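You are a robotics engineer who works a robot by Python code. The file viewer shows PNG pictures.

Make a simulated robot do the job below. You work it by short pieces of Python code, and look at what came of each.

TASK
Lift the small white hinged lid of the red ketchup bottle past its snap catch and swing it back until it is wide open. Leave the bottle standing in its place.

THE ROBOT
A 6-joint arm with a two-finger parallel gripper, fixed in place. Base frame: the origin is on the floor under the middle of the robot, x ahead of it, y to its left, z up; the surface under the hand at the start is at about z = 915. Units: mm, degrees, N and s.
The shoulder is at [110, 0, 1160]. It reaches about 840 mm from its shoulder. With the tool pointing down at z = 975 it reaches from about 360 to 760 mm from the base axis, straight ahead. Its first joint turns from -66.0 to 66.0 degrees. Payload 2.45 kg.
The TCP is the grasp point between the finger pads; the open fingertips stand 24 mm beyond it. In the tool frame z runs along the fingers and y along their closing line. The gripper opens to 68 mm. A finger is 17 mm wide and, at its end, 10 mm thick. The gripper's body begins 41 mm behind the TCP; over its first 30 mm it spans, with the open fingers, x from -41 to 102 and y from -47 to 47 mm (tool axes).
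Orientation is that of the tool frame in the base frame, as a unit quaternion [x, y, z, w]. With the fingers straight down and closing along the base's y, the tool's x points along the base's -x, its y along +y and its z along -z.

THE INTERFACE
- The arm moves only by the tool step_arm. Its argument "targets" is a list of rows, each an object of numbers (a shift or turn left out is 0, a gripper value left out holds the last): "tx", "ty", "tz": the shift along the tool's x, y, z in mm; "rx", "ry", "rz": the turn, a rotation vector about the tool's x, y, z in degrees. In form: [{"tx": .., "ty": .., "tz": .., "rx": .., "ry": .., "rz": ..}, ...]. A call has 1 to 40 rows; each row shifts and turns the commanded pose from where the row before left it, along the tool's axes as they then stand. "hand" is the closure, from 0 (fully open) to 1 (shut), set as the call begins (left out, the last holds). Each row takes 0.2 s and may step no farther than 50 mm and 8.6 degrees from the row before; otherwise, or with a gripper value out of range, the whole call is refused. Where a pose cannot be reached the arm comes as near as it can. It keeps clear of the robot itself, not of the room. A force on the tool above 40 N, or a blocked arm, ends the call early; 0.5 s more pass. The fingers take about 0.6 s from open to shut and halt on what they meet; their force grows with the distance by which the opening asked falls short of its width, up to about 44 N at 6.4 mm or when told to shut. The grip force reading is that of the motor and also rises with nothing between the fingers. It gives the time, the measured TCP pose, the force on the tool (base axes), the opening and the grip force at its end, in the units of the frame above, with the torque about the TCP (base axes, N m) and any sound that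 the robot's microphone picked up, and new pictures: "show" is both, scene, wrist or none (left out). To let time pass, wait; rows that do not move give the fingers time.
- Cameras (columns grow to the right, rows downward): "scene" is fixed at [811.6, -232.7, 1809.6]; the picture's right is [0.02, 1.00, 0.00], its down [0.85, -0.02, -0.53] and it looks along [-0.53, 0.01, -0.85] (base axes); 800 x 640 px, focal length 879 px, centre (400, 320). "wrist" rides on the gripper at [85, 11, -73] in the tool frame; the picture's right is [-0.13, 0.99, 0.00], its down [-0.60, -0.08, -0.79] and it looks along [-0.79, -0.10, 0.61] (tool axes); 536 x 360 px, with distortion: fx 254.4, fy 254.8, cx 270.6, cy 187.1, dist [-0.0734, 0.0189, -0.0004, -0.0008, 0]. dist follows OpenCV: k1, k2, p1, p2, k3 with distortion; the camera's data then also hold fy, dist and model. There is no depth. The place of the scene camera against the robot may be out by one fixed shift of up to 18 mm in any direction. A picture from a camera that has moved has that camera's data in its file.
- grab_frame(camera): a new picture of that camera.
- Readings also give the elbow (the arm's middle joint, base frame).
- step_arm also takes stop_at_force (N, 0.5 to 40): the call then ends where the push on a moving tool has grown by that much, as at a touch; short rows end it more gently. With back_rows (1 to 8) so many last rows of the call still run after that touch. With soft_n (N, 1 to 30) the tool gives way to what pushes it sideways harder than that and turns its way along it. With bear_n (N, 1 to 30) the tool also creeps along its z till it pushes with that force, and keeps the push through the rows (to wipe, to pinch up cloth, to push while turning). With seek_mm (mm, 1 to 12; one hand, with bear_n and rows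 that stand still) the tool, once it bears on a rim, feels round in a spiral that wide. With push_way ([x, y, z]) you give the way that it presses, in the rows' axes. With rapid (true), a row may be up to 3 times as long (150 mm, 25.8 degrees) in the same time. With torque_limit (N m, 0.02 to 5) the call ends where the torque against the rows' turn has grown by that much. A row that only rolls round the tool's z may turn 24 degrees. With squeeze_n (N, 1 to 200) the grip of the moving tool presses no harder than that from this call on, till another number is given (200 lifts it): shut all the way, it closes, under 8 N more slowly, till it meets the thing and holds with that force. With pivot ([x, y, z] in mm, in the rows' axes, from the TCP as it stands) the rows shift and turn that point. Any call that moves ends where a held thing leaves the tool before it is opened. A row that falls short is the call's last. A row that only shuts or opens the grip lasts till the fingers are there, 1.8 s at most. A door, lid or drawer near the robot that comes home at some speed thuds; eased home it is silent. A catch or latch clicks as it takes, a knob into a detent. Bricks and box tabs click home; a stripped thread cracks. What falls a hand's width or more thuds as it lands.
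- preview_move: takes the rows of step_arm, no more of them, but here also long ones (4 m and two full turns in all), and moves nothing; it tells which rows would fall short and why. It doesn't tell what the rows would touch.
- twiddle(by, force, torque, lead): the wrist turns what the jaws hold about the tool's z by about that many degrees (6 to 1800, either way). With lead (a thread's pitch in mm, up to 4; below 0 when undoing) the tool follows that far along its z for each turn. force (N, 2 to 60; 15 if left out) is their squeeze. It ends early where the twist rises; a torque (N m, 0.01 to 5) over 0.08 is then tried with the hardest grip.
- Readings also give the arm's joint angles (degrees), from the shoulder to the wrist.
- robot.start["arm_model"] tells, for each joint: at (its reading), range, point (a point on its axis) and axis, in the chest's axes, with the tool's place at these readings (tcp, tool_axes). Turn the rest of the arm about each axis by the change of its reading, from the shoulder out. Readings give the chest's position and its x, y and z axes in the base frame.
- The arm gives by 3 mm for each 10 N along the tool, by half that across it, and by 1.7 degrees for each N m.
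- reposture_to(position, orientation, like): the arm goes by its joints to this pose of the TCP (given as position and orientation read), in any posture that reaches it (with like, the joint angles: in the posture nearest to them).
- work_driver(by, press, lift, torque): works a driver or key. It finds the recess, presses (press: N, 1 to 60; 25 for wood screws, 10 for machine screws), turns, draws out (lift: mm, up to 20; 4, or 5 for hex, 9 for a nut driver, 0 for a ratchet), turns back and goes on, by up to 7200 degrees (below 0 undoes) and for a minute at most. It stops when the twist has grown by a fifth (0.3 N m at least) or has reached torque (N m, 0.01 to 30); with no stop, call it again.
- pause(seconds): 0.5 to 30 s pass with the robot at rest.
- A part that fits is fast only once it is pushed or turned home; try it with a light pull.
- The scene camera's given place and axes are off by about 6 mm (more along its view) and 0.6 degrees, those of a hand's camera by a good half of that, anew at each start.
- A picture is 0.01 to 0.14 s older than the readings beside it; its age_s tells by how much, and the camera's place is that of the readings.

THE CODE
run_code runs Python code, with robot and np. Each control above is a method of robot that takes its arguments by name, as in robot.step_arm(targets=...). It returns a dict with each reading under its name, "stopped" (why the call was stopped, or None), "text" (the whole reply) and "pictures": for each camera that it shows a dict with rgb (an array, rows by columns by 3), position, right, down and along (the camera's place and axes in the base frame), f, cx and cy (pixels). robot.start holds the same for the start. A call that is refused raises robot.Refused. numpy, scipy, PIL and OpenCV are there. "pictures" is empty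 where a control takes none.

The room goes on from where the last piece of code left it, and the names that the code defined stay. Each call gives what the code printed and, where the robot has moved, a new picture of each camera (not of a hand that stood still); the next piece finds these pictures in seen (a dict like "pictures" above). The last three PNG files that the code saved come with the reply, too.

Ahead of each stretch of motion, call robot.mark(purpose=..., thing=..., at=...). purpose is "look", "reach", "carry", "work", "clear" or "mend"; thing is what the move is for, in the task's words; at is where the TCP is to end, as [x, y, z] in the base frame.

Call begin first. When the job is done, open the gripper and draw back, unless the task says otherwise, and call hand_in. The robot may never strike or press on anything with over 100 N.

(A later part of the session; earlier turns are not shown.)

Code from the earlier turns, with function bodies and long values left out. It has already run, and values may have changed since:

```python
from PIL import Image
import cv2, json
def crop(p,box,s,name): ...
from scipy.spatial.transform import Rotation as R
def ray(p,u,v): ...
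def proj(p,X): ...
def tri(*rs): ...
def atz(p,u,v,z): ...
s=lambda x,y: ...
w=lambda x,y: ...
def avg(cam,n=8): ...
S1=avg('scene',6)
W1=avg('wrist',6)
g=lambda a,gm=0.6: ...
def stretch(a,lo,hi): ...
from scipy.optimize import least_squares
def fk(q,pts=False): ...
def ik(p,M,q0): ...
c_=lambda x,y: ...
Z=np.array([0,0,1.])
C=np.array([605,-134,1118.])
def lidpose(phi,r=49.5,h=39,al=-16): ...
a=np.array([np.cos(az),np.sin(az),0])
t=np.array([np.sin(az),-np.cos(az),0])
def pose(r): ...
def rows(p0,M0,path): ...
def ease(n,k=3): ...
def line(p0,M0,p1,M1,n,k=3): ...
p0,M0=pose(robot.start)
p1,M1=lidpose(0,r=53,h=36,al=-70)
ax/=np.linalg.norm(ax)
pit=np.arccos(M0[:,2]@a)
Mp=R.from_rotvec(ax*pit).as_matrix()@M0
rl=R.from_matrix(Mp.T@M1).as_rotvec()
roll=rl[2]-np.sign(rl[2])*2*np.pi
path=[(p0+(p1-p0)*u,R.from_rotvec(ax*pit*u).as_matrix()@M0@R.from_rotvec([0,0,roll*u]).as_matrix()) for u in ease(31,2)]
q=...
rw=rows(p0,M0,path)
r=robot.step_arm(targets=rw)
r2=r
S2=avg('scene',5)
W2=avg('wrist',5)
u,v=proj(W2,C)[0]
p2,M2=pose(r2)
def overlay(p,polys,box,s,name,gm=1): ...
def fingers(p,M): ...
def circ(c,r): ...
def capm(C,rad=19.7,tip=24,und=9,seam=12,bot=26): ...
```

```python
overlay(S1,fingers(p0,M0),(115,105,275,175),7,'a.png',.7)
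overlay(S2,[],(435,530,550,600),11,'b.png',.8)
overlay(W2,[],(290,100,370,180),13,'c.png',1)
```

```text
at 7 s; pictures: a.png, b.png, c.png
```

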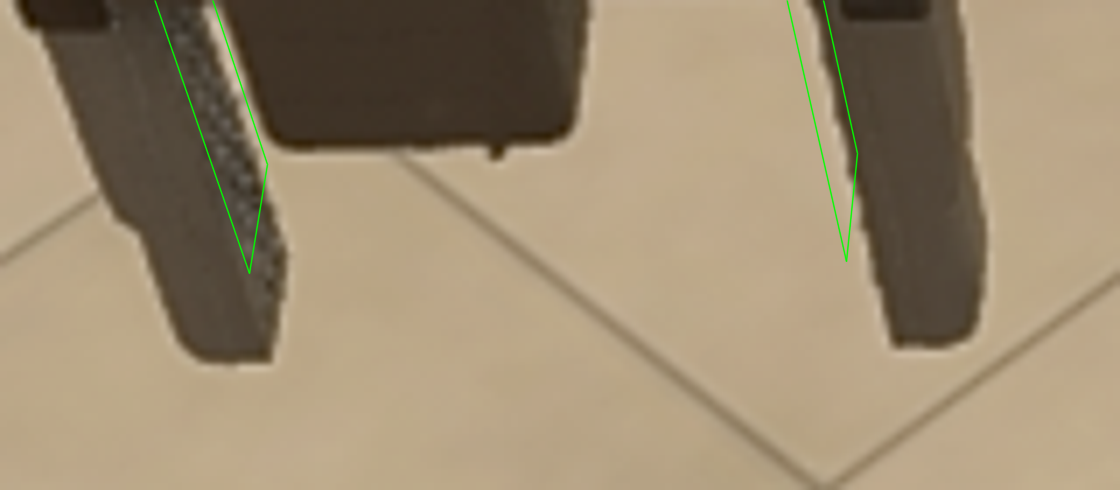

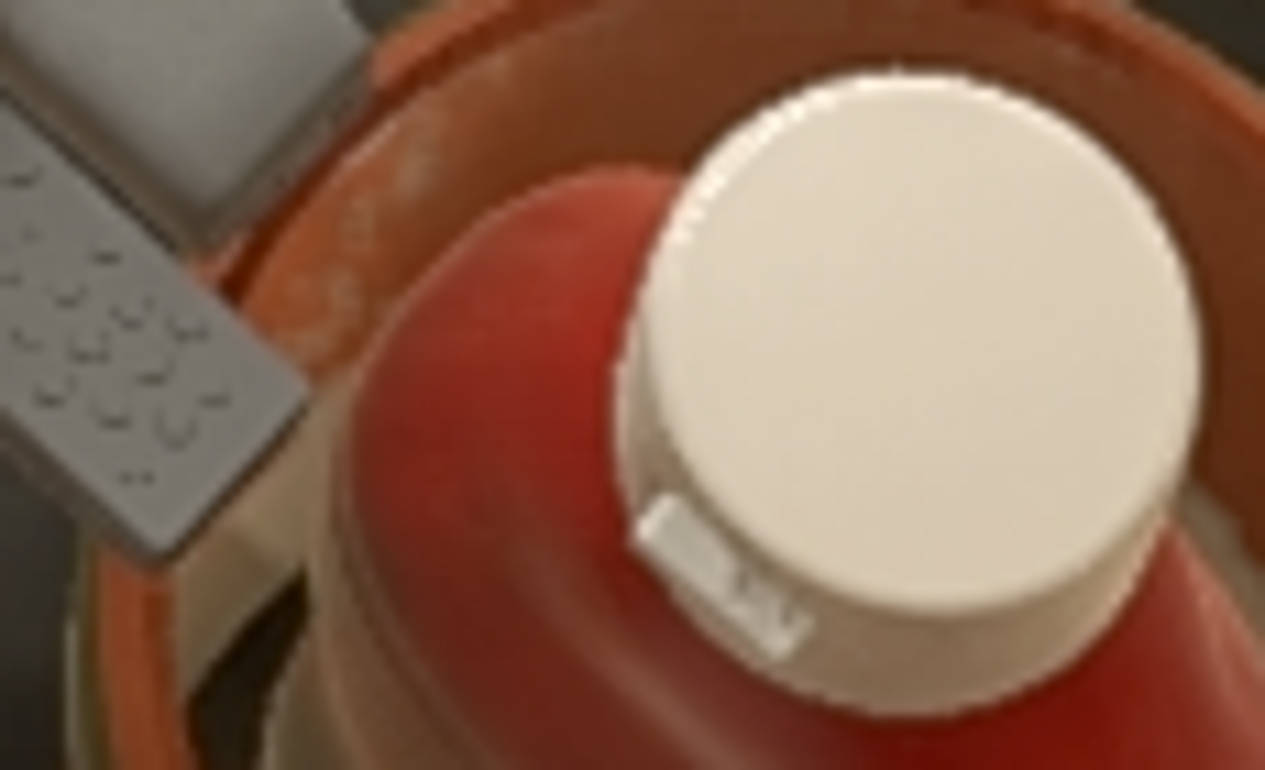

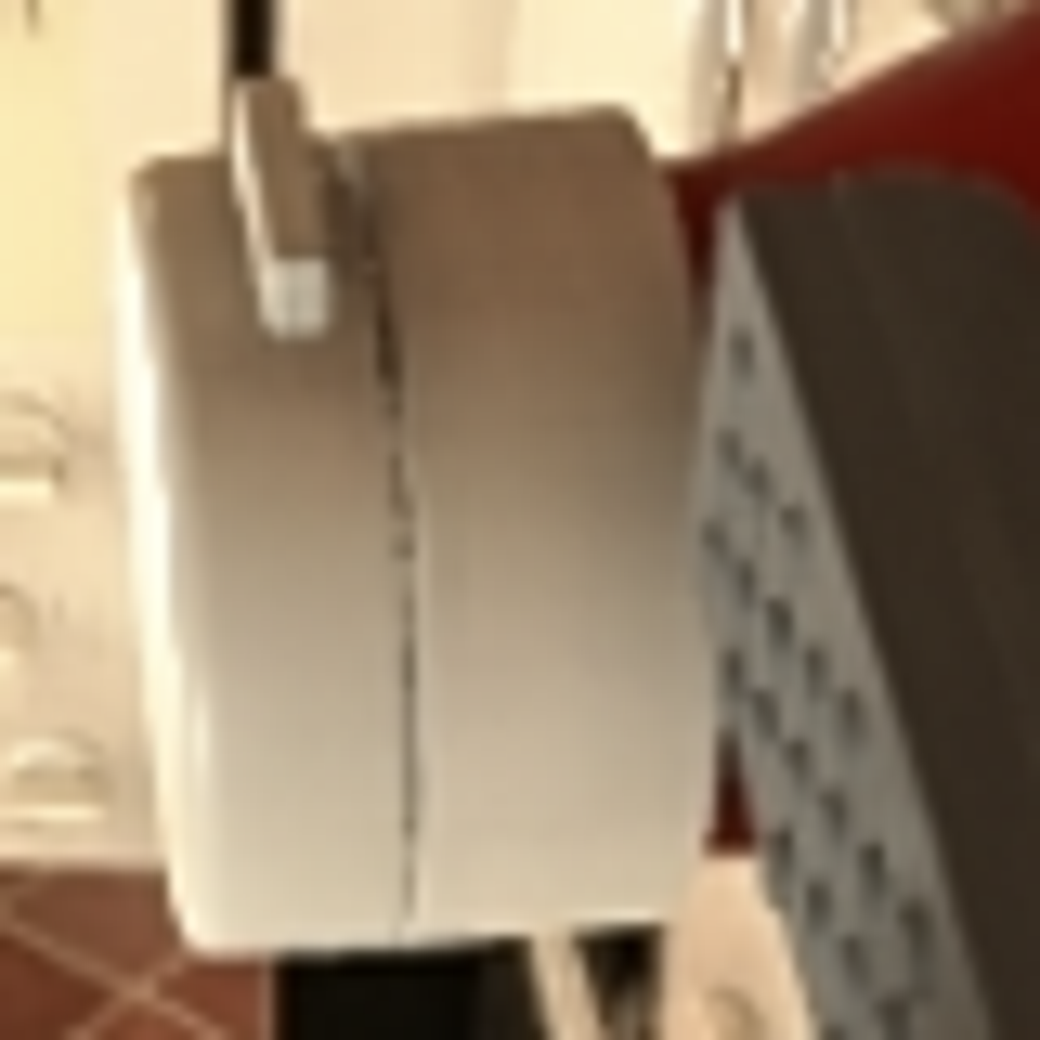

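```python
px=lambda box,s:(lambda x,y:np.array([box[0]+x/s-.5,box[1]+y/s-.5]))
sa=px((115,105),7);sb=px((435,530),11);wc=px((290,100),13);wu=px((150,115),10);w1=px((405,158),18)
def adj(p,d,rv,M=np.eye(3)):
    q=dict(p);Rm=R.from_rotvec(M@np.radians(rv)).as_matrix()
    q['position']=p['position']+M@d
    for k in ('right','down','along'): q[k]=Rm@p[k]
    return q
def silh(p,uv,c,rad):
    o,d=ray(p,*uv);dd=d[:2]/np.linalg.norm(d[:2]);e=c[:2]-o[:2]
    return (abs(e[0]*dd[1]-e[1]*dd[0])-rad)/np.linalg.norm(c-o)*p['f']
def oncirc(p,uv,c,rad,near=False):
    th=np.linspace(0,2*np.pi,721);X=c+rad*np.stack([np.cos(th),np.sin(th),0*th],1)
    U=proj(p,X);D=np.linalg.norm(U-uv,axis=1)[:-1]
    if near: D=D+1e3*(((X-c)@(p['position']-c))[:-1]<0)
    i=D.argmin();tg=U[i+1]-U[i];tg/=np.linalg.norm(tg);e=uv-U[i];return e[0]*tg[1]-e[1]*tg[0]
names='sx sy sz srx sry srz wx wy wz wrx wry wrz gap hw tipz cx cy cz rad az tip tw ttop tund seam bot'.split()
x0=np.array([0]*12+[35,8.5,24,597,-138,1123,19.7,-45,24,6.7,5,8,11,25],float)
extra=[]
def res(x):
    v=dict(zip(names,x));S=adj(S1,x[0:3],x[3:6]);Wb=adj(W2,x[6:9],x[9:12],M2);Wa=adj(W1,x[6:9],x[9:12],M0)
    c=x[15:18];tt=np.array([np.cos(np.radians(v['az'])),np.sin(np.radians(v['az'])),0]);aa=np.cross(Z,tt)
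    F=lambda p,M,sx,sy:p+M@np.array([sx*v['hw'],sy*v['gap'],v['tipz']])
    T=lambda sg,dz:c+v['tip']*tt+sg*v['tw']*aa-dz*Z
    o=[]
    def pt(p,X,uv,sg=.4): o.extend((proj(p,X)[0]-uv)/sg)
    pt(S,F(p0,M0,-1,-1),sa(271,362),1.5);pt(S,F(p0,M0,1,-1),sa(289,255),1.5);pt(S,F(p0,M0,-1,1),sa(892,348),1.5)
    o.append(((proj(S,F(p0,M0,-1,1))-proj(S,F(p0,M0,-1,-1)))[0,0]-(892-271)/7)/.4)
    pt(S,F(p2,M2,1,1),sb(160,560));pt(S,F(p2,M2,-1,1),sb(314,388))
    pt(Wb,F(p2,M2,1,1),wc(728,192));pt(Wb,F(p2,M2,-1,1),wc(686,560),1.5)
    pt(Wb,F(p2,M2,1,-1),wu(413,168),.6);pt(Wb,F(p2,M2,-1,-1),wu(532,405),1)
    pt(S,T(-1,v['ttop']),sb(634,533),.5);pt(S,T(1,v['ttop']),sb(782,660),.5)
    pt(Wb,T(-1,v['ttop']),wc(275,262));pt(Wb,T(-1,v['tund']),wc(330,258));pt(Wb,T(1,v['ttop']),wc(245,80));pt(Wb,T(1,v['tund']),wc(297,76))
    for q in [(200,155),(450,124),(590,106),(220,953),(400,945),(640,926)]: o.append(silh(Wb,wc(*q),c,v['rad'])/.4)
    for q in [(385,340),(402,545),(409,700),(408,830)]: o.append(oncirc(Wb,wc(*q),c-v['seam']*Z,v['rad'],True)/.4)
    for q in [(668,180),(688,270),(716,760),(703,840)]: o.append(oncirc(Wb,wc(*q),c-v['bot']*Z,v['rad'],True)/.4)
    o.append((proj(Wb,c)[0,0]-wc((128+182)/2,0)[0])/.6)
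    for q in [(920,69),(1203,360),(1110,145),(720,140)]: o.append(oncirc(S,sb(*q),c-1.5*Z,v['rad'])/.3)
    for q in [(910,718),(616,420),(1100,635)]: o.append(oncirc(S,sb(*q),c-(v['bot']-1)*Z,v['rad'])/.4)
    pt(Wa,c,w1(497,522),.7)
    for f in extra: f(x,v,S,c,F,T,pt,o)
    o.extend(x[0:3]/10);o.extend(x[3:6]/.5);o.extend(x[6:9]/2.5);o.extend(x[9:12]/.3)
    o+=[(v['gap']-35)/1.5,(v['hw']-8.5)/.3,(v['tipz']-24)/.5]
    return np.array(o)
def fit(x0):
    f=least_squares(res,x0,diff_step=None,x_scale=1.0);sd=np.sqrt(np.diag(np.linalg.inv(f.jac.T@f.jac)))
    print(' '.join(f'{n}={v:.2f}±{s_:.2f}' for n,v,s_ in zip(names,f.x,sd)));print(f.fun.round(1));return f.x
X=fit(x0);V=dict(zip(names,X));Cf=X[15:18]
print('TCP rel cap (t,a,z)',(p2-Cf)@t,(p2-Cf)@a,(p2-Cf)[2])
```

```text
sx=-5.92±4.10 sy=-1.30±4.67 sz=-4.81±2.75 srx=-0.45±0.33 sry=0.67±0.37 srz=-0.06±0.20 wx=-5.94±0.51 wy=-2.03±0.39 wz=4.23±0.74 wrx=-0.32±0.17 wry=-0.05±0.18 wrz=-0.34±0.14 gap=35.30±0.17 hw=8.42±0.15 tipz=23.84±0.47 cx=594.42±0.34 cy=-141.53±0.46 cz=1126.28±0.40 rad=20.08±0.10 az=-44.72±0.62 tip=23.35±0.23 tw=6.74±0.17 ttop=5.47±0.39 tund=7.90±0.40 seam=10.21±0.37 bot=24.13±0.38
[ 0.   0.3  0.1  0.1  0.3  0.1  0.9  0.  -0.7  0.2  0.  -0.4  0.5 -0.3
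  0.1  0.4 -1.4  0.2  0.7 -0.1  0.3 -0.2  1.1  0.1  0.2  0.2 -0.1 -0.3
  0.5 -0.2  0.3 -1.1 -0.1  0.6 -0.9  0.5  0.8 -0.5  0.1  0.1  0.3 -0.3
  0.2 -0.   0.4 -0.1  0.2  1.1 -1.2  0.3 -1.   0.1 -0.2  1.  -0.3 -0.6
 -0.1 -0.5 -0.9  1.3 -0.1 -2.4 -0.8  1.7 -1.1 -0.2 -1.1  0.2 -0.3 -0.3]
TCP rel cap (t,a,z) 36.024517985070986 -55.70917704963563 17.319100655936836
at 7 s; pictures: none, as the robot has not moved
```

```python
p3=Cf+30.2*t-15*a+(-V['tund']-4.5+V['gap'])*Z
robot.mark(purpose="reach",thing="tab of the white hinged lid",at=p3.round(1).tolist())
r3=robot.step_arm(targets=rows(p2,M2,line(p2,M2,p3,M2,9,2)),stop_at_force=3);print(r3['text']);print(p3)
p3m,M3=pose(r3);print('TCP rel cap (t,a,z)',(p3m-Cf)@t,(p3m-Cf)@a,(p3m-Cf)[2])
S3=avg('scene',4);W3=avg('wrist',4)
def fingers(p,M):
    return [([p+M@np.array(v) for v in [(V['hw'],y,-20),(V['hw'],y,V['tipz']),(-V['hw'],y,V['tipz']),(-V['hw'],y,-20)]],(0,255,0)) for y in (V['gap'],-V['gap'])]
cm=lambda:capm(Cf,V['rad'],V['tip'],V['tund'],V['seam'],V['bot'])
aW=lambda W,M:adj(W,X[6:9],X[9:12],M);aS=lambda S:adj(S,X[0:3],X[3:6])
overlay(aW(W3,M3),fingers(p3m,M3)+cm(),(300,105,410,225),9,'a.png',.8)
overlay(aW(W3,M3),[],(300,105,410,225),9,'b.png',.8)
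overlay(aS(S3),fingers(p3m,M3)+cm(),(460,520,560,620),9,'c.png',.8)
```

```text
clock: 9.1
position: [604.0, -174.5, 1148.0]
orientation: [0.655, -0.271, 0.271, -0.652]
contact_force: [-0.4, 0.7, -0.8]
torque: [0.01, -0.03, 0.03]
width: 68.0
gripper_force: 0.0
joint angles: [39.0, 39.8, 0.0, 98.3, 94.3, 85.9, 131.6]
elbow: [285.2, -144.7, 1382.8]
joints allow a turn about the tool's z of: [40.0, -300.0]
chest position: [110.8, 0.5, 1159.0]
chest axes: [[1.0, 0.0, 0.0], [0.0, 1.0, 0.0], [0.0, 0.0, 1.0]]
[ 605.16717898 -173.49570869 1149.18635795]
TCP rel cap (t,a,z) 30.084821023103977 -16.53546137190089 21.719100655936927
at 9 s; pictures: scene, wrist, a.png, b.png, c.png
```

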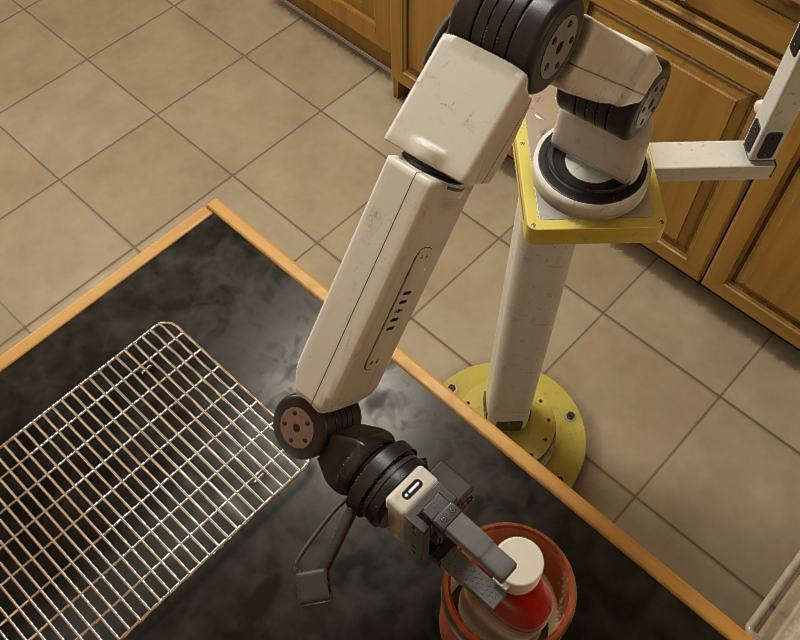

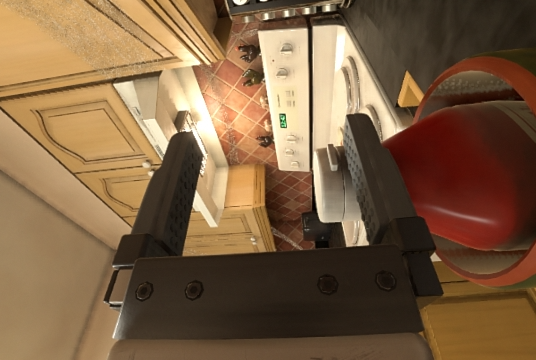

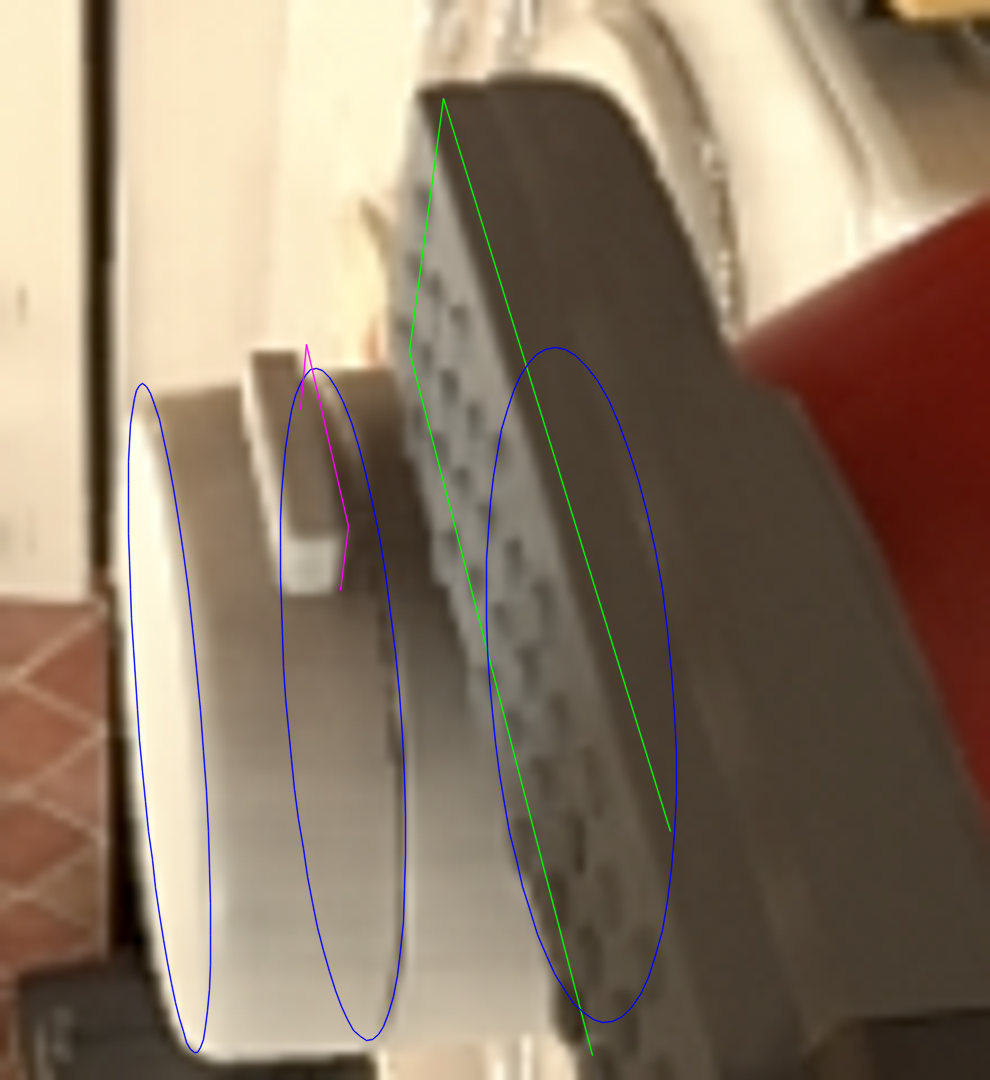

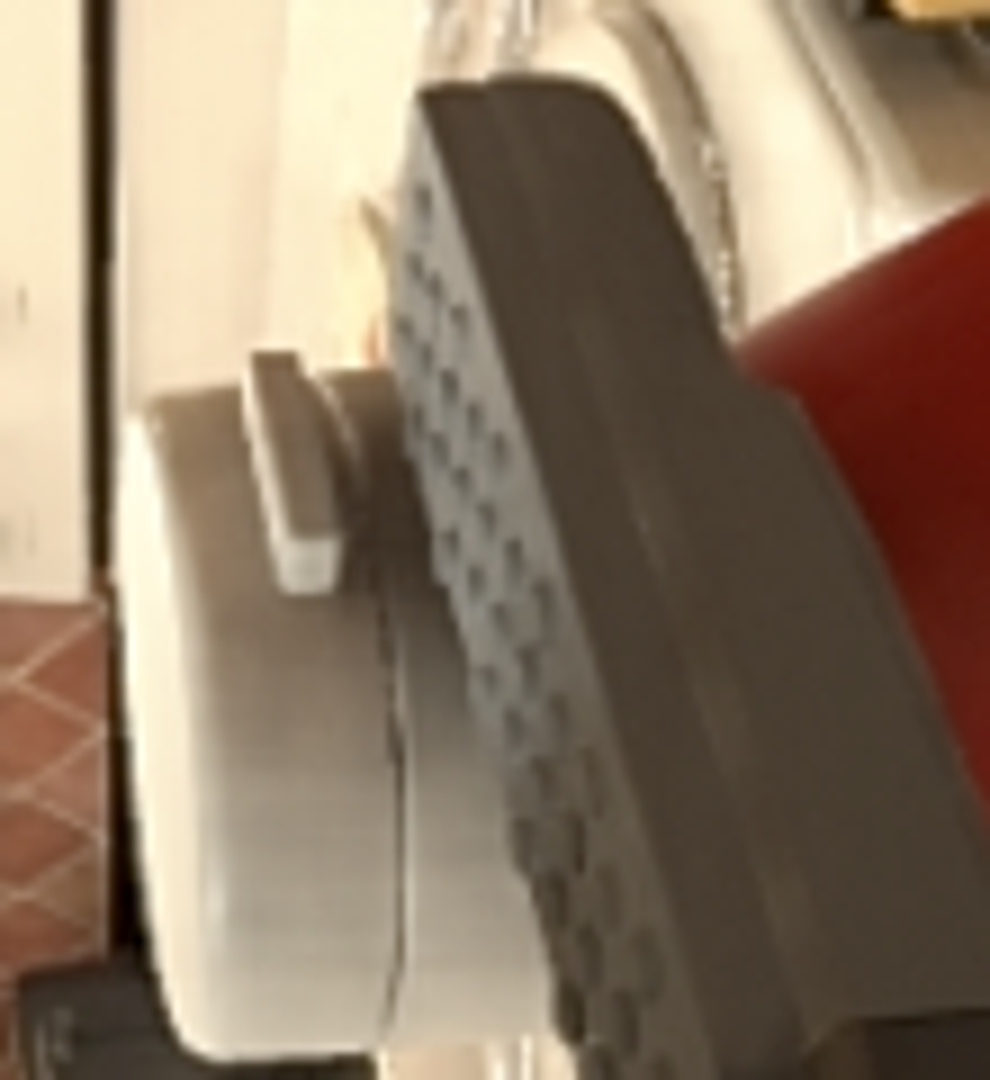

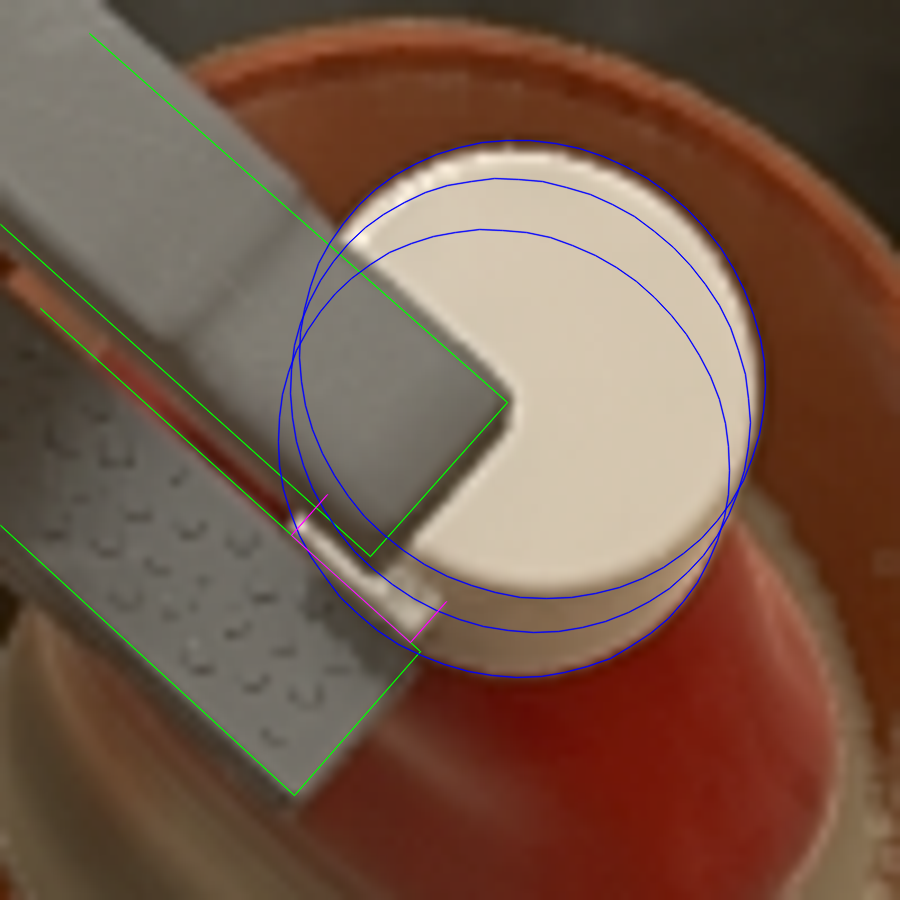

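```python
rr=robot.grab_frame(camera='wrist');print(rr['text'])
camR=lambda W:np.stack([W['right'],W['down'],W['along']],1)
for W,p,M in ((W1,p0,M0),(W2,p2,M2),(W3,p3m,M3)):
    print((M.T@(W['position']-p)).round(2),R.from_matrix(M.T@camR(W)).as_rotvec(degrees=True).round(2))
```

```text
taken
[ 82.4   11.04 -71.78] [-38.91 -44.32  89.75]
[ 86.41  12.51 -73.07] [-38.88 -44.27  89.8 ]
[ 86.94  11.33 -72.65] [-38.85 -44.45  89.76]
at 9 s; pictures: none, as the robot has not moved
```

```python
Mc=M1.copy();pc=Cf+30.1*t-16*a+22.4*Z     # hand against the cap, from the pictures
Hh=Cf-21*t-V['seam']*Z
pk=Cf+28.8*t-15*a+(V['gap']-V['tund'])*Z   # pad touching the tab's underside
def arc(phi,Hh=Hh,pk=pk):
    Rm=R.from_rotvec(np.cross(t,Z)*np.radians(phi)).as_matrix();return Hh+Rm@(pk-Hh),Rm@M1
path=[(pk-3.3*Z,M1),(pk-1.5*Z,M1),(pk,M1)]+[arc(f) for f in (1.5,3,4.5,6,7.5)]
robot.mark(purpose="work",thing="white hinged lid of the ketchup bottle",at=path[-1][0].round(1).tolist())
r4=robot.step_arm(targets=rows(pc,Mc,path),stop_at_force=15);print(r4['text']);print(path[-1][0])
pc,Mc=path[-1]
S4=avg('scene',4);W4=avg('wrist',4)
overlay(W4,[],(300,105,410,225),9,'a.png',.8)
overlay(aS(S4),cm(),(460,520,560,620),9,'b.png',.8)
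```

```text
clock: 11.2
position: [599.7, -168.1, 1158.1]
orientation: [0.672, -0.227, 0.313, -0.632]
contact_force: [0.1, -0.7, -2.4]
torque: [-0.03, -0.01, 0.0]
width: 68.0
gripper_force: 0.0
joint angles: [38.9, 37.6, 0.0, 100.1, 94.3, 85.6, 124.6]
elbow: [276.3, -136.0, 1395.8]
joints allow a turn about the tool's z of: [40.0, -290.0]
chest position: [110.8, 0.5, 1159.0]
chest axes: [[1.0, 0.0, 0.0], [0.0, 1.0, 0.0], [0.0, 0.0, 1.0]]
[ 600.40463176 -168.73316147 1159.86479551]
at 11 s; pictures: scene, wrist, a.png, b.png
```

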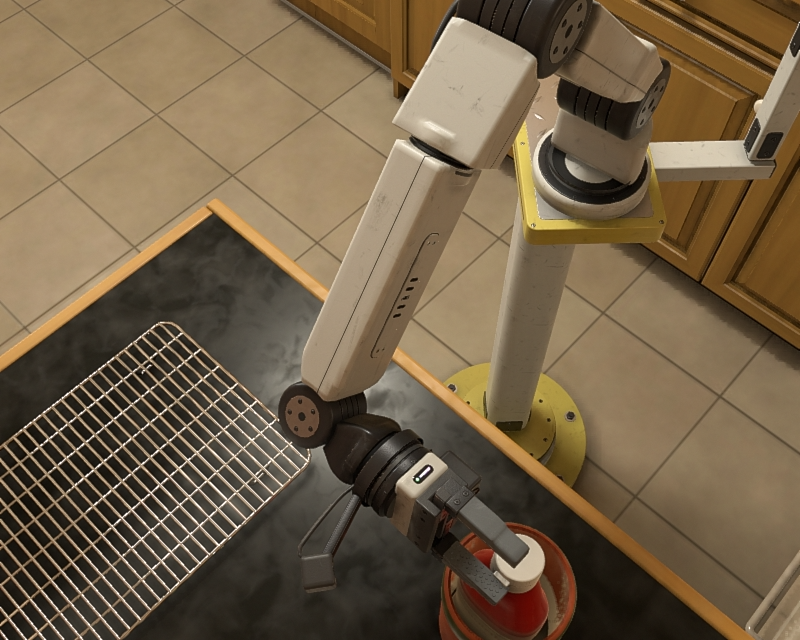

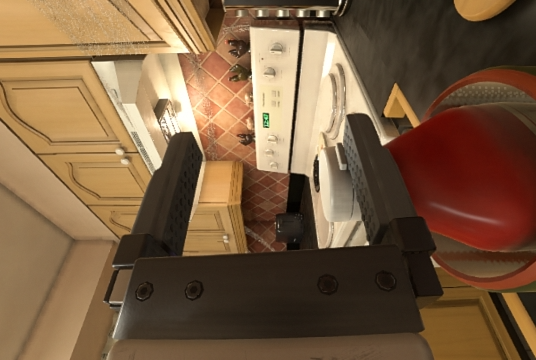

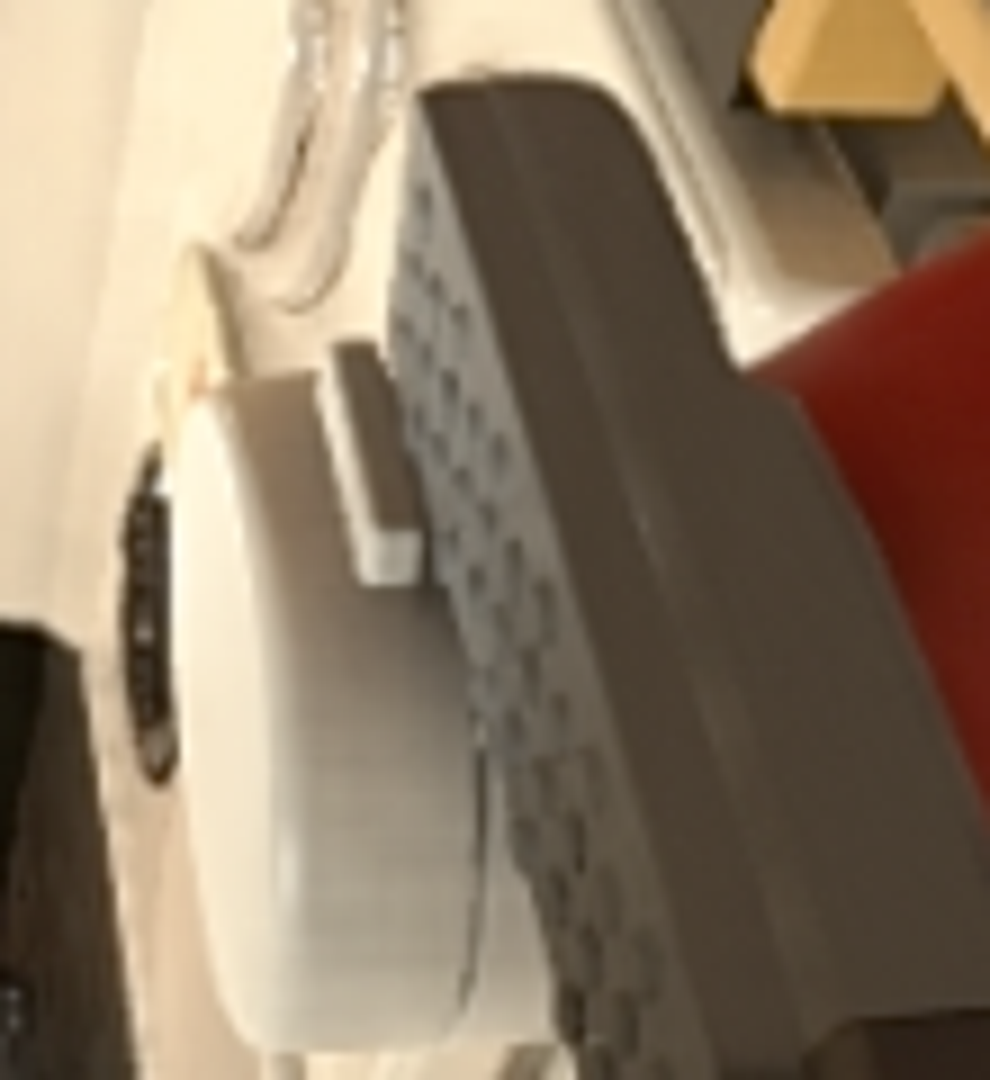

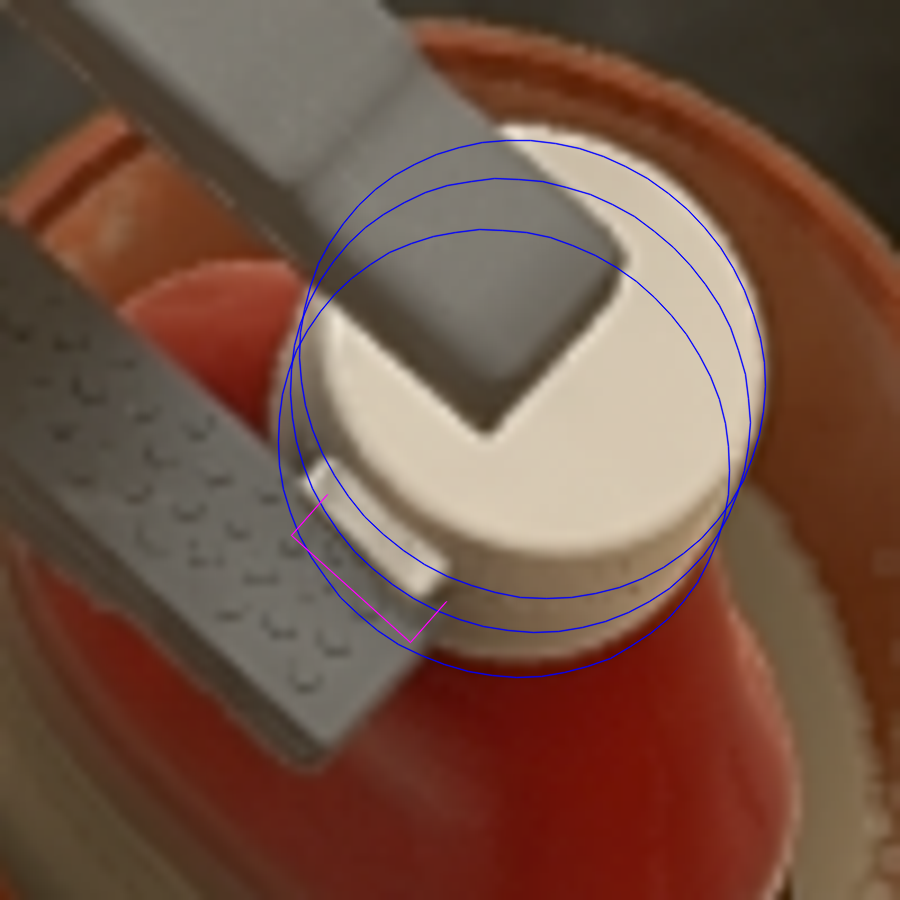

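```python
r=robot.pause(seconds=1.0);print(r['text'])
S5=avg('scene',6);W5=avg('wrist',6)
box=(425,510,595,640)
A=np.hstack([np.array(Image.fromarray(g(S['rgb'],.65)).crop(box).resize((850,650),Image.BICUBIC)) for S in (S3,S5)]);Image.fromarray(A).save('a.png')
box=(300,10,536,320)
A=np.vstack([np.rot90(np.array(Image.fromarray(g(S['rgb'],.65)).crop(box).resize((236*3,310*3),Image.BICUBIC)),-1) for S in (W2,W3)]);Image.fromarray(A).save('b.png')
Image.fromarray(np.rot90(np.array(Image.fromarray(g(W5['rgb'],.65)).crop(box).resize((236*4,310*4),Image.BICUBIC)),-1)).save('c.png')
```

```text
clock: 12.2
position: [599.8, -168.2, 1158.3]
orientation: [0.672, -0.227, 0.313, -0.632]
contact_force: [0.6, 0.6, -2.5]
mean force: [-0.03, 0.04, -2.25]
torque: [0.0, 0.0, 0.02]
width: 68.0
gripper_force: 0.1
joint angles: [38.9, 37.6, 0.0, 100.1, 94.3, 85.7, 124.6]
elbow: [276.3, -136.0, 1395.8]
chest position: [110.8, 0.5, 1159.0]
chest axes: [[1.0, 0.0, 0.0], [0.0, 1.0, 0.0], [0.0, 0.0, 1.0]]
at 12 s; pictures: scene, wrist, a.png, b.png, c.png
```

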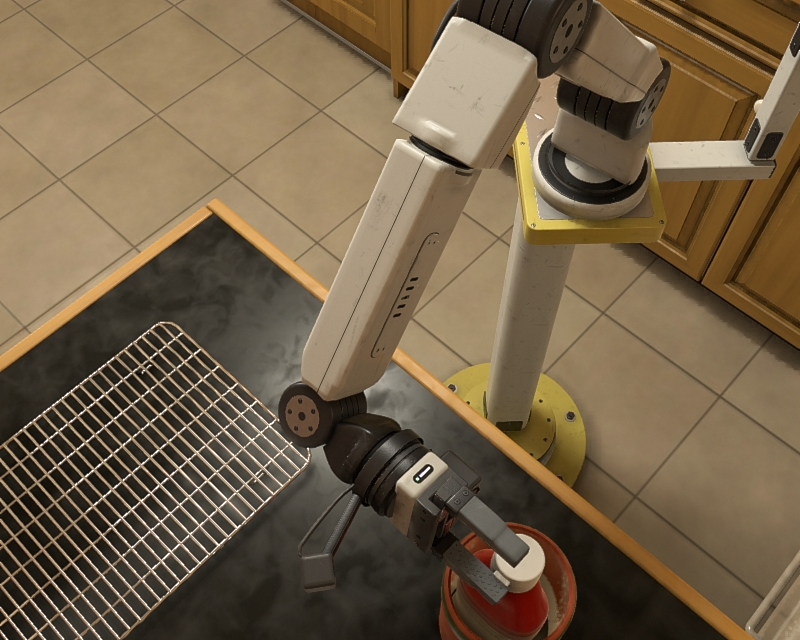

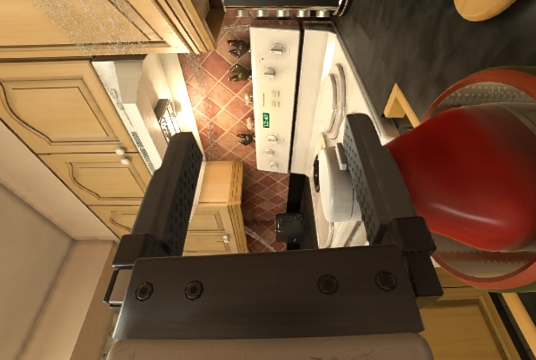

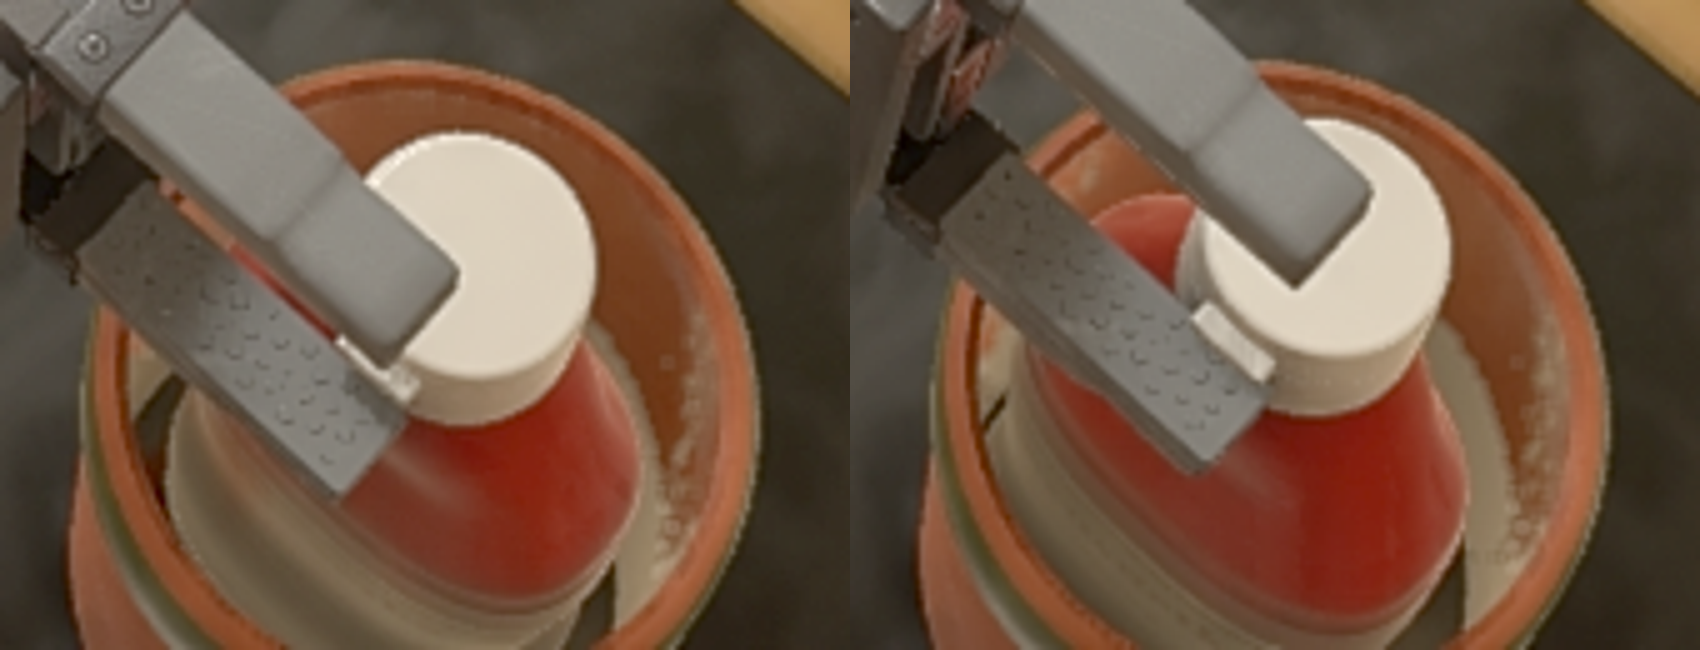

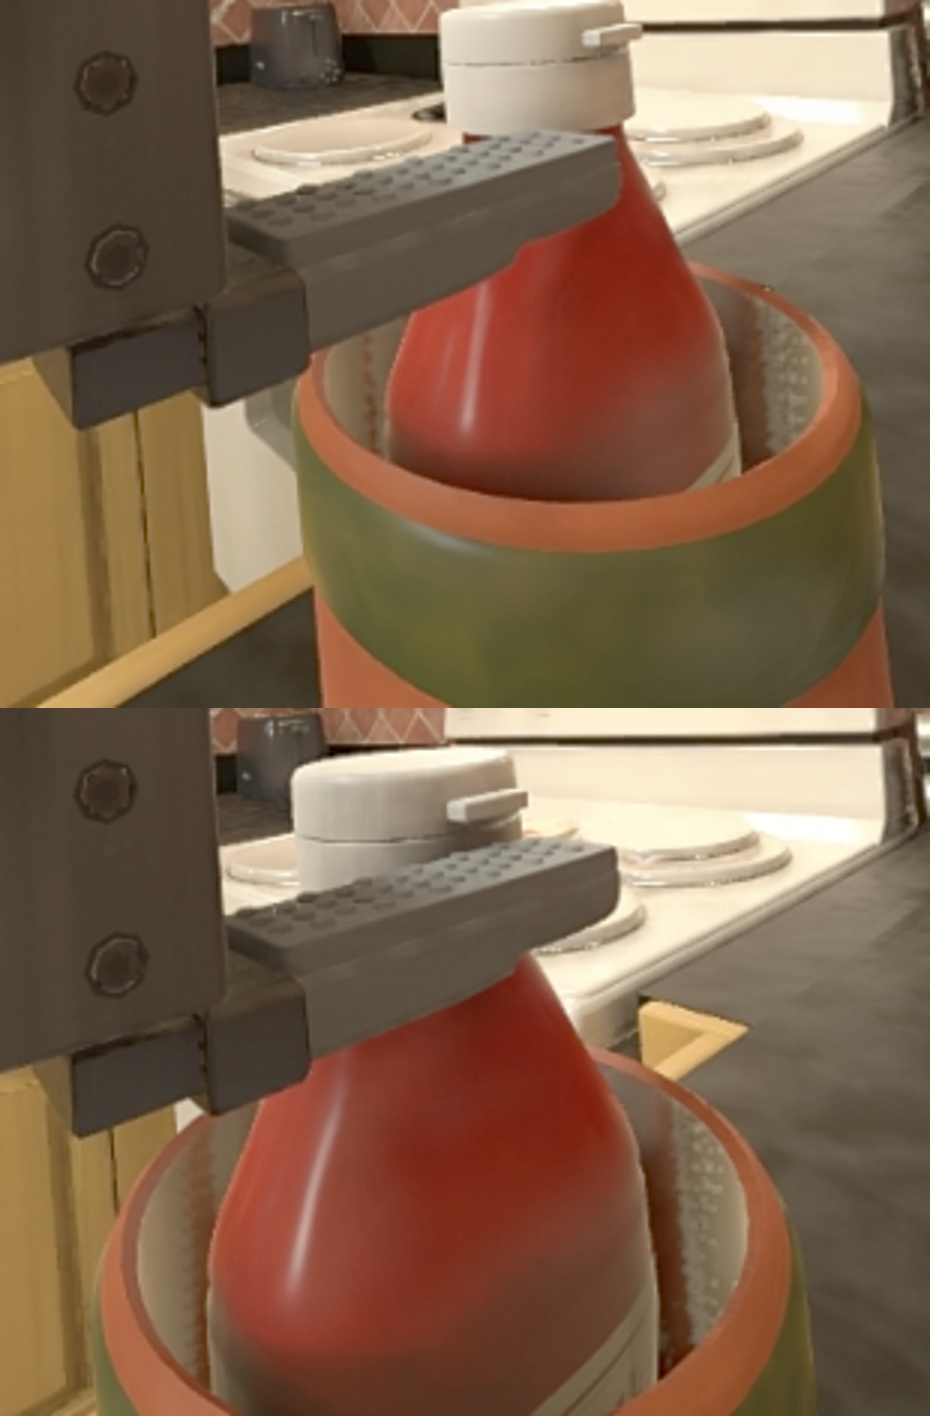

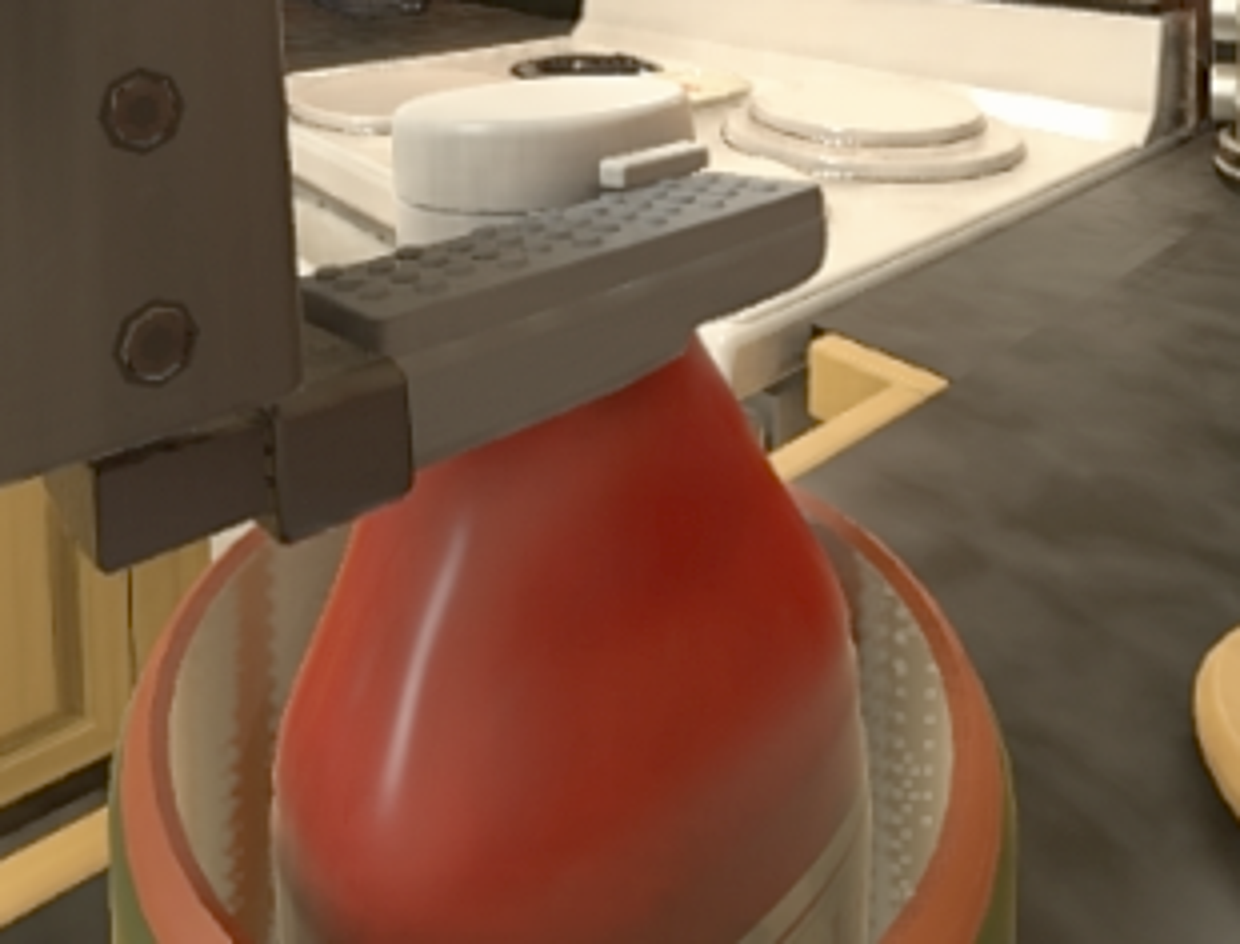

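```python
def rollM(rho):
    c,s_=np.cos(np.radians(rho)),np.sin(np.radians(rho));x=c*t+s_*Z
    return np.stack([x,np.cross(a,x),a],1)
def byE(et,ez,rho,al):
    M=rollM(rho);return Cf+et*t+ez*Z+al*a-M@np.array([-8.5,V['gap'],0]),M
E=pc+Mc@np.array([-8.5,V['gap'],0])-Cf;print(E@t,E@a,E[2])
keys=[(19.8,-3.7,8),(20.5,-5.4,9),(22,-7,11),(24,-8.3,14),(26.5,-9.3,17),(29,-10,20),(31.5,-10.5,23),(34,-11,26),(36,-11.3,29),(38,-11.6,32),(39.5,-11.8,35),(41,-12,38),(42.5,-12.2,42),(44.5,-12.5,47),(47,-13,53),(49.5,-13.7,60),(52,-14.5,67),(54,-15.3,73),(55,-16,76)]
path=[byE(*k,-15+3*(i+1)/len(keys)*(i>10)) for i,k in enumerate(keys)]
path=[byE(*k,-15+3*max(0,i-11)/7) for i,k in enumerate(keys)]
robot.mark(purpose="mend",thing="ketchup bottle",at=path[-1][0].round(1).tolist())
r6=robot.step_arm(targets=rows(pc,Mc,path));print(r6['text']);print(path[-1][0])
pc,Mc=path[-1]
S6=avg('scene',4);W6=avg('wrist',4)
overlay(W6,[],(170,90,390,260),5,'a.png',.8)
overlay(aS(S6),cm(),(425,510,595,640),6,'b.png',.8)
```

```text
19.645574158049733 -14.999999999999998 -2.5276800104732047
clock: 16.4
position: [601.2, -166.3, 1125.8]
orientation: [0.682, 0.191, 0.615, -0.347]
contact_force: [-0.2, 0.0, 0.5]
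torque: [0.0, 0.03, -0.03]
width: 68.0
gripper_force: 0.1
joint angles: [38.5, 41.7, 0.0, 99.8, 94.9, 85.9, 52.1]
elbow: [290.8, -146.8, 1377.3]
joints allow a turn about the tool's z of: [120.0, -220.0]
chest position: [110.8, 0.5, 1159.0]
chest axes: [[1.0, 0.0, 0.0], [0.0, 1.0, 0.0], [0.0, 0.0, 1.0]]
[ 602.05653458 -166.1424236  1127.06925635]
at 16 s; pictures: scene, wrist, a.png, b.png
```

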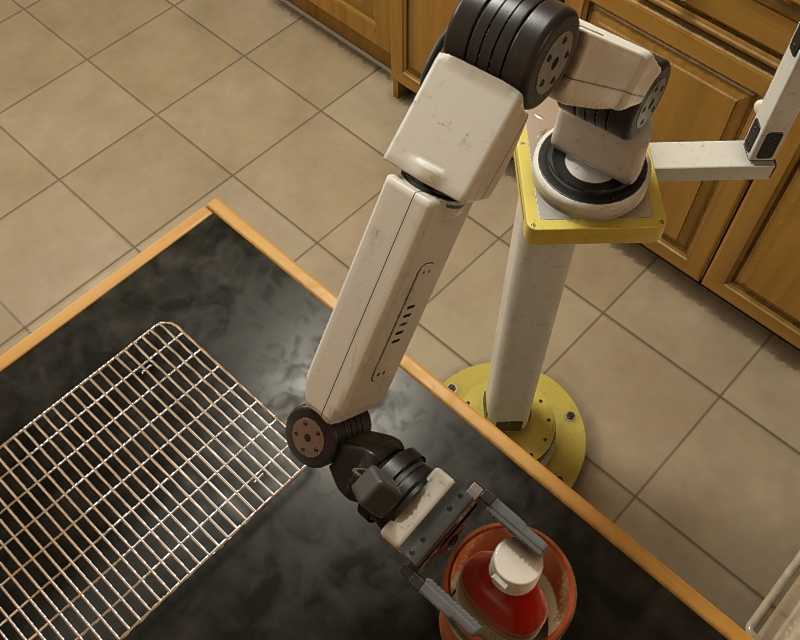

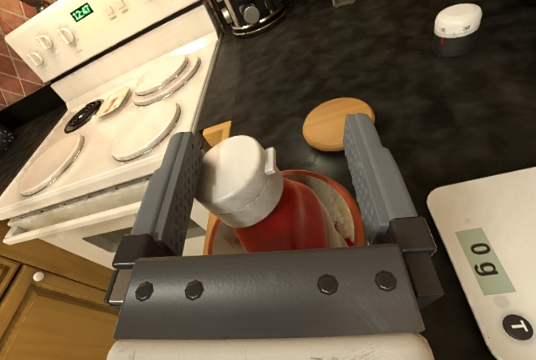

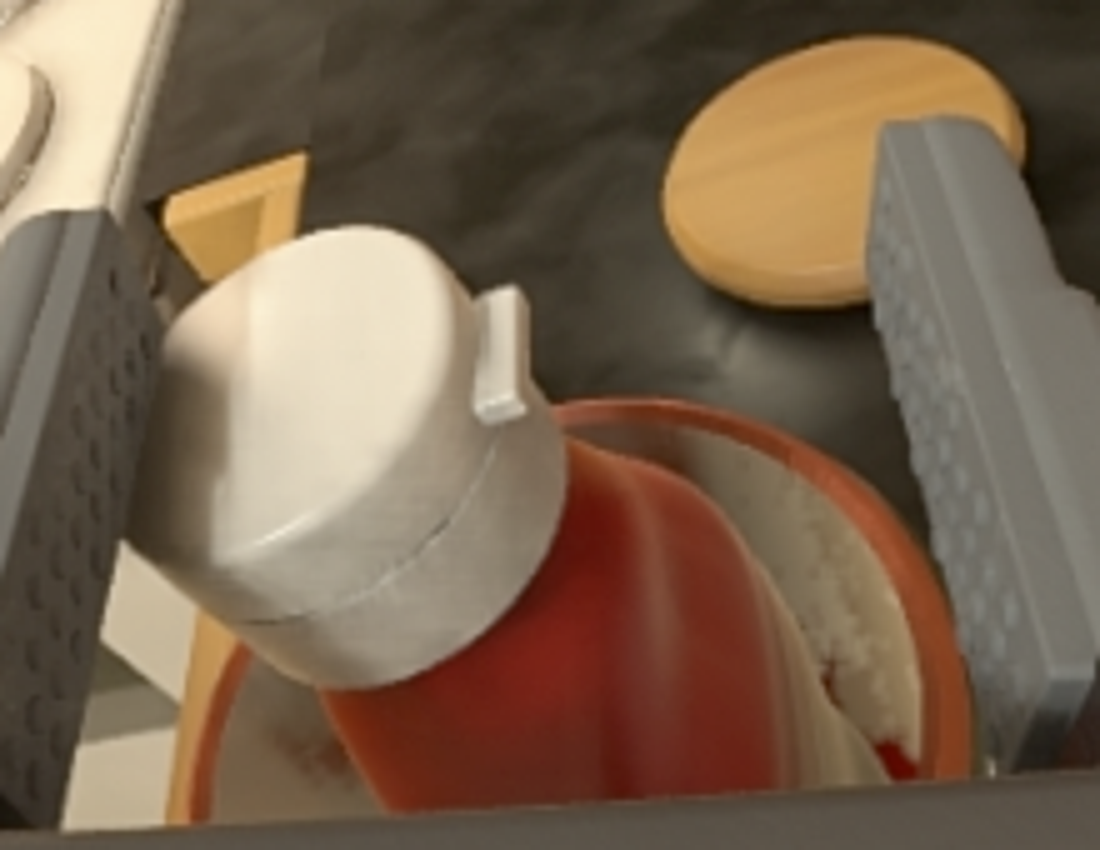

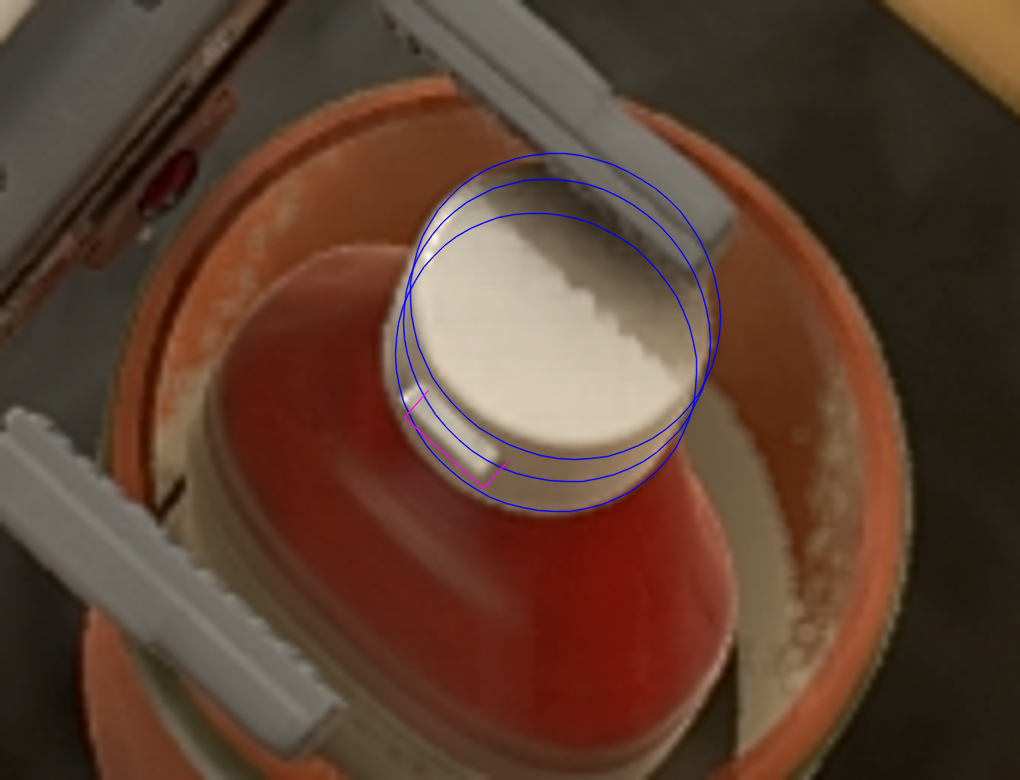

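```python
overlay(W6,[],(188,125,298,235),10,'a.png',1)
overlay(aS(S6),fingers(pc,Mc),(445,520,565,640),9,'b.png',.8)
overlay(W6,[],(320,105,390,255),7,'c.png',.8)
```

```text
at 16 s; pictures: a.png, b.png, c.png
```

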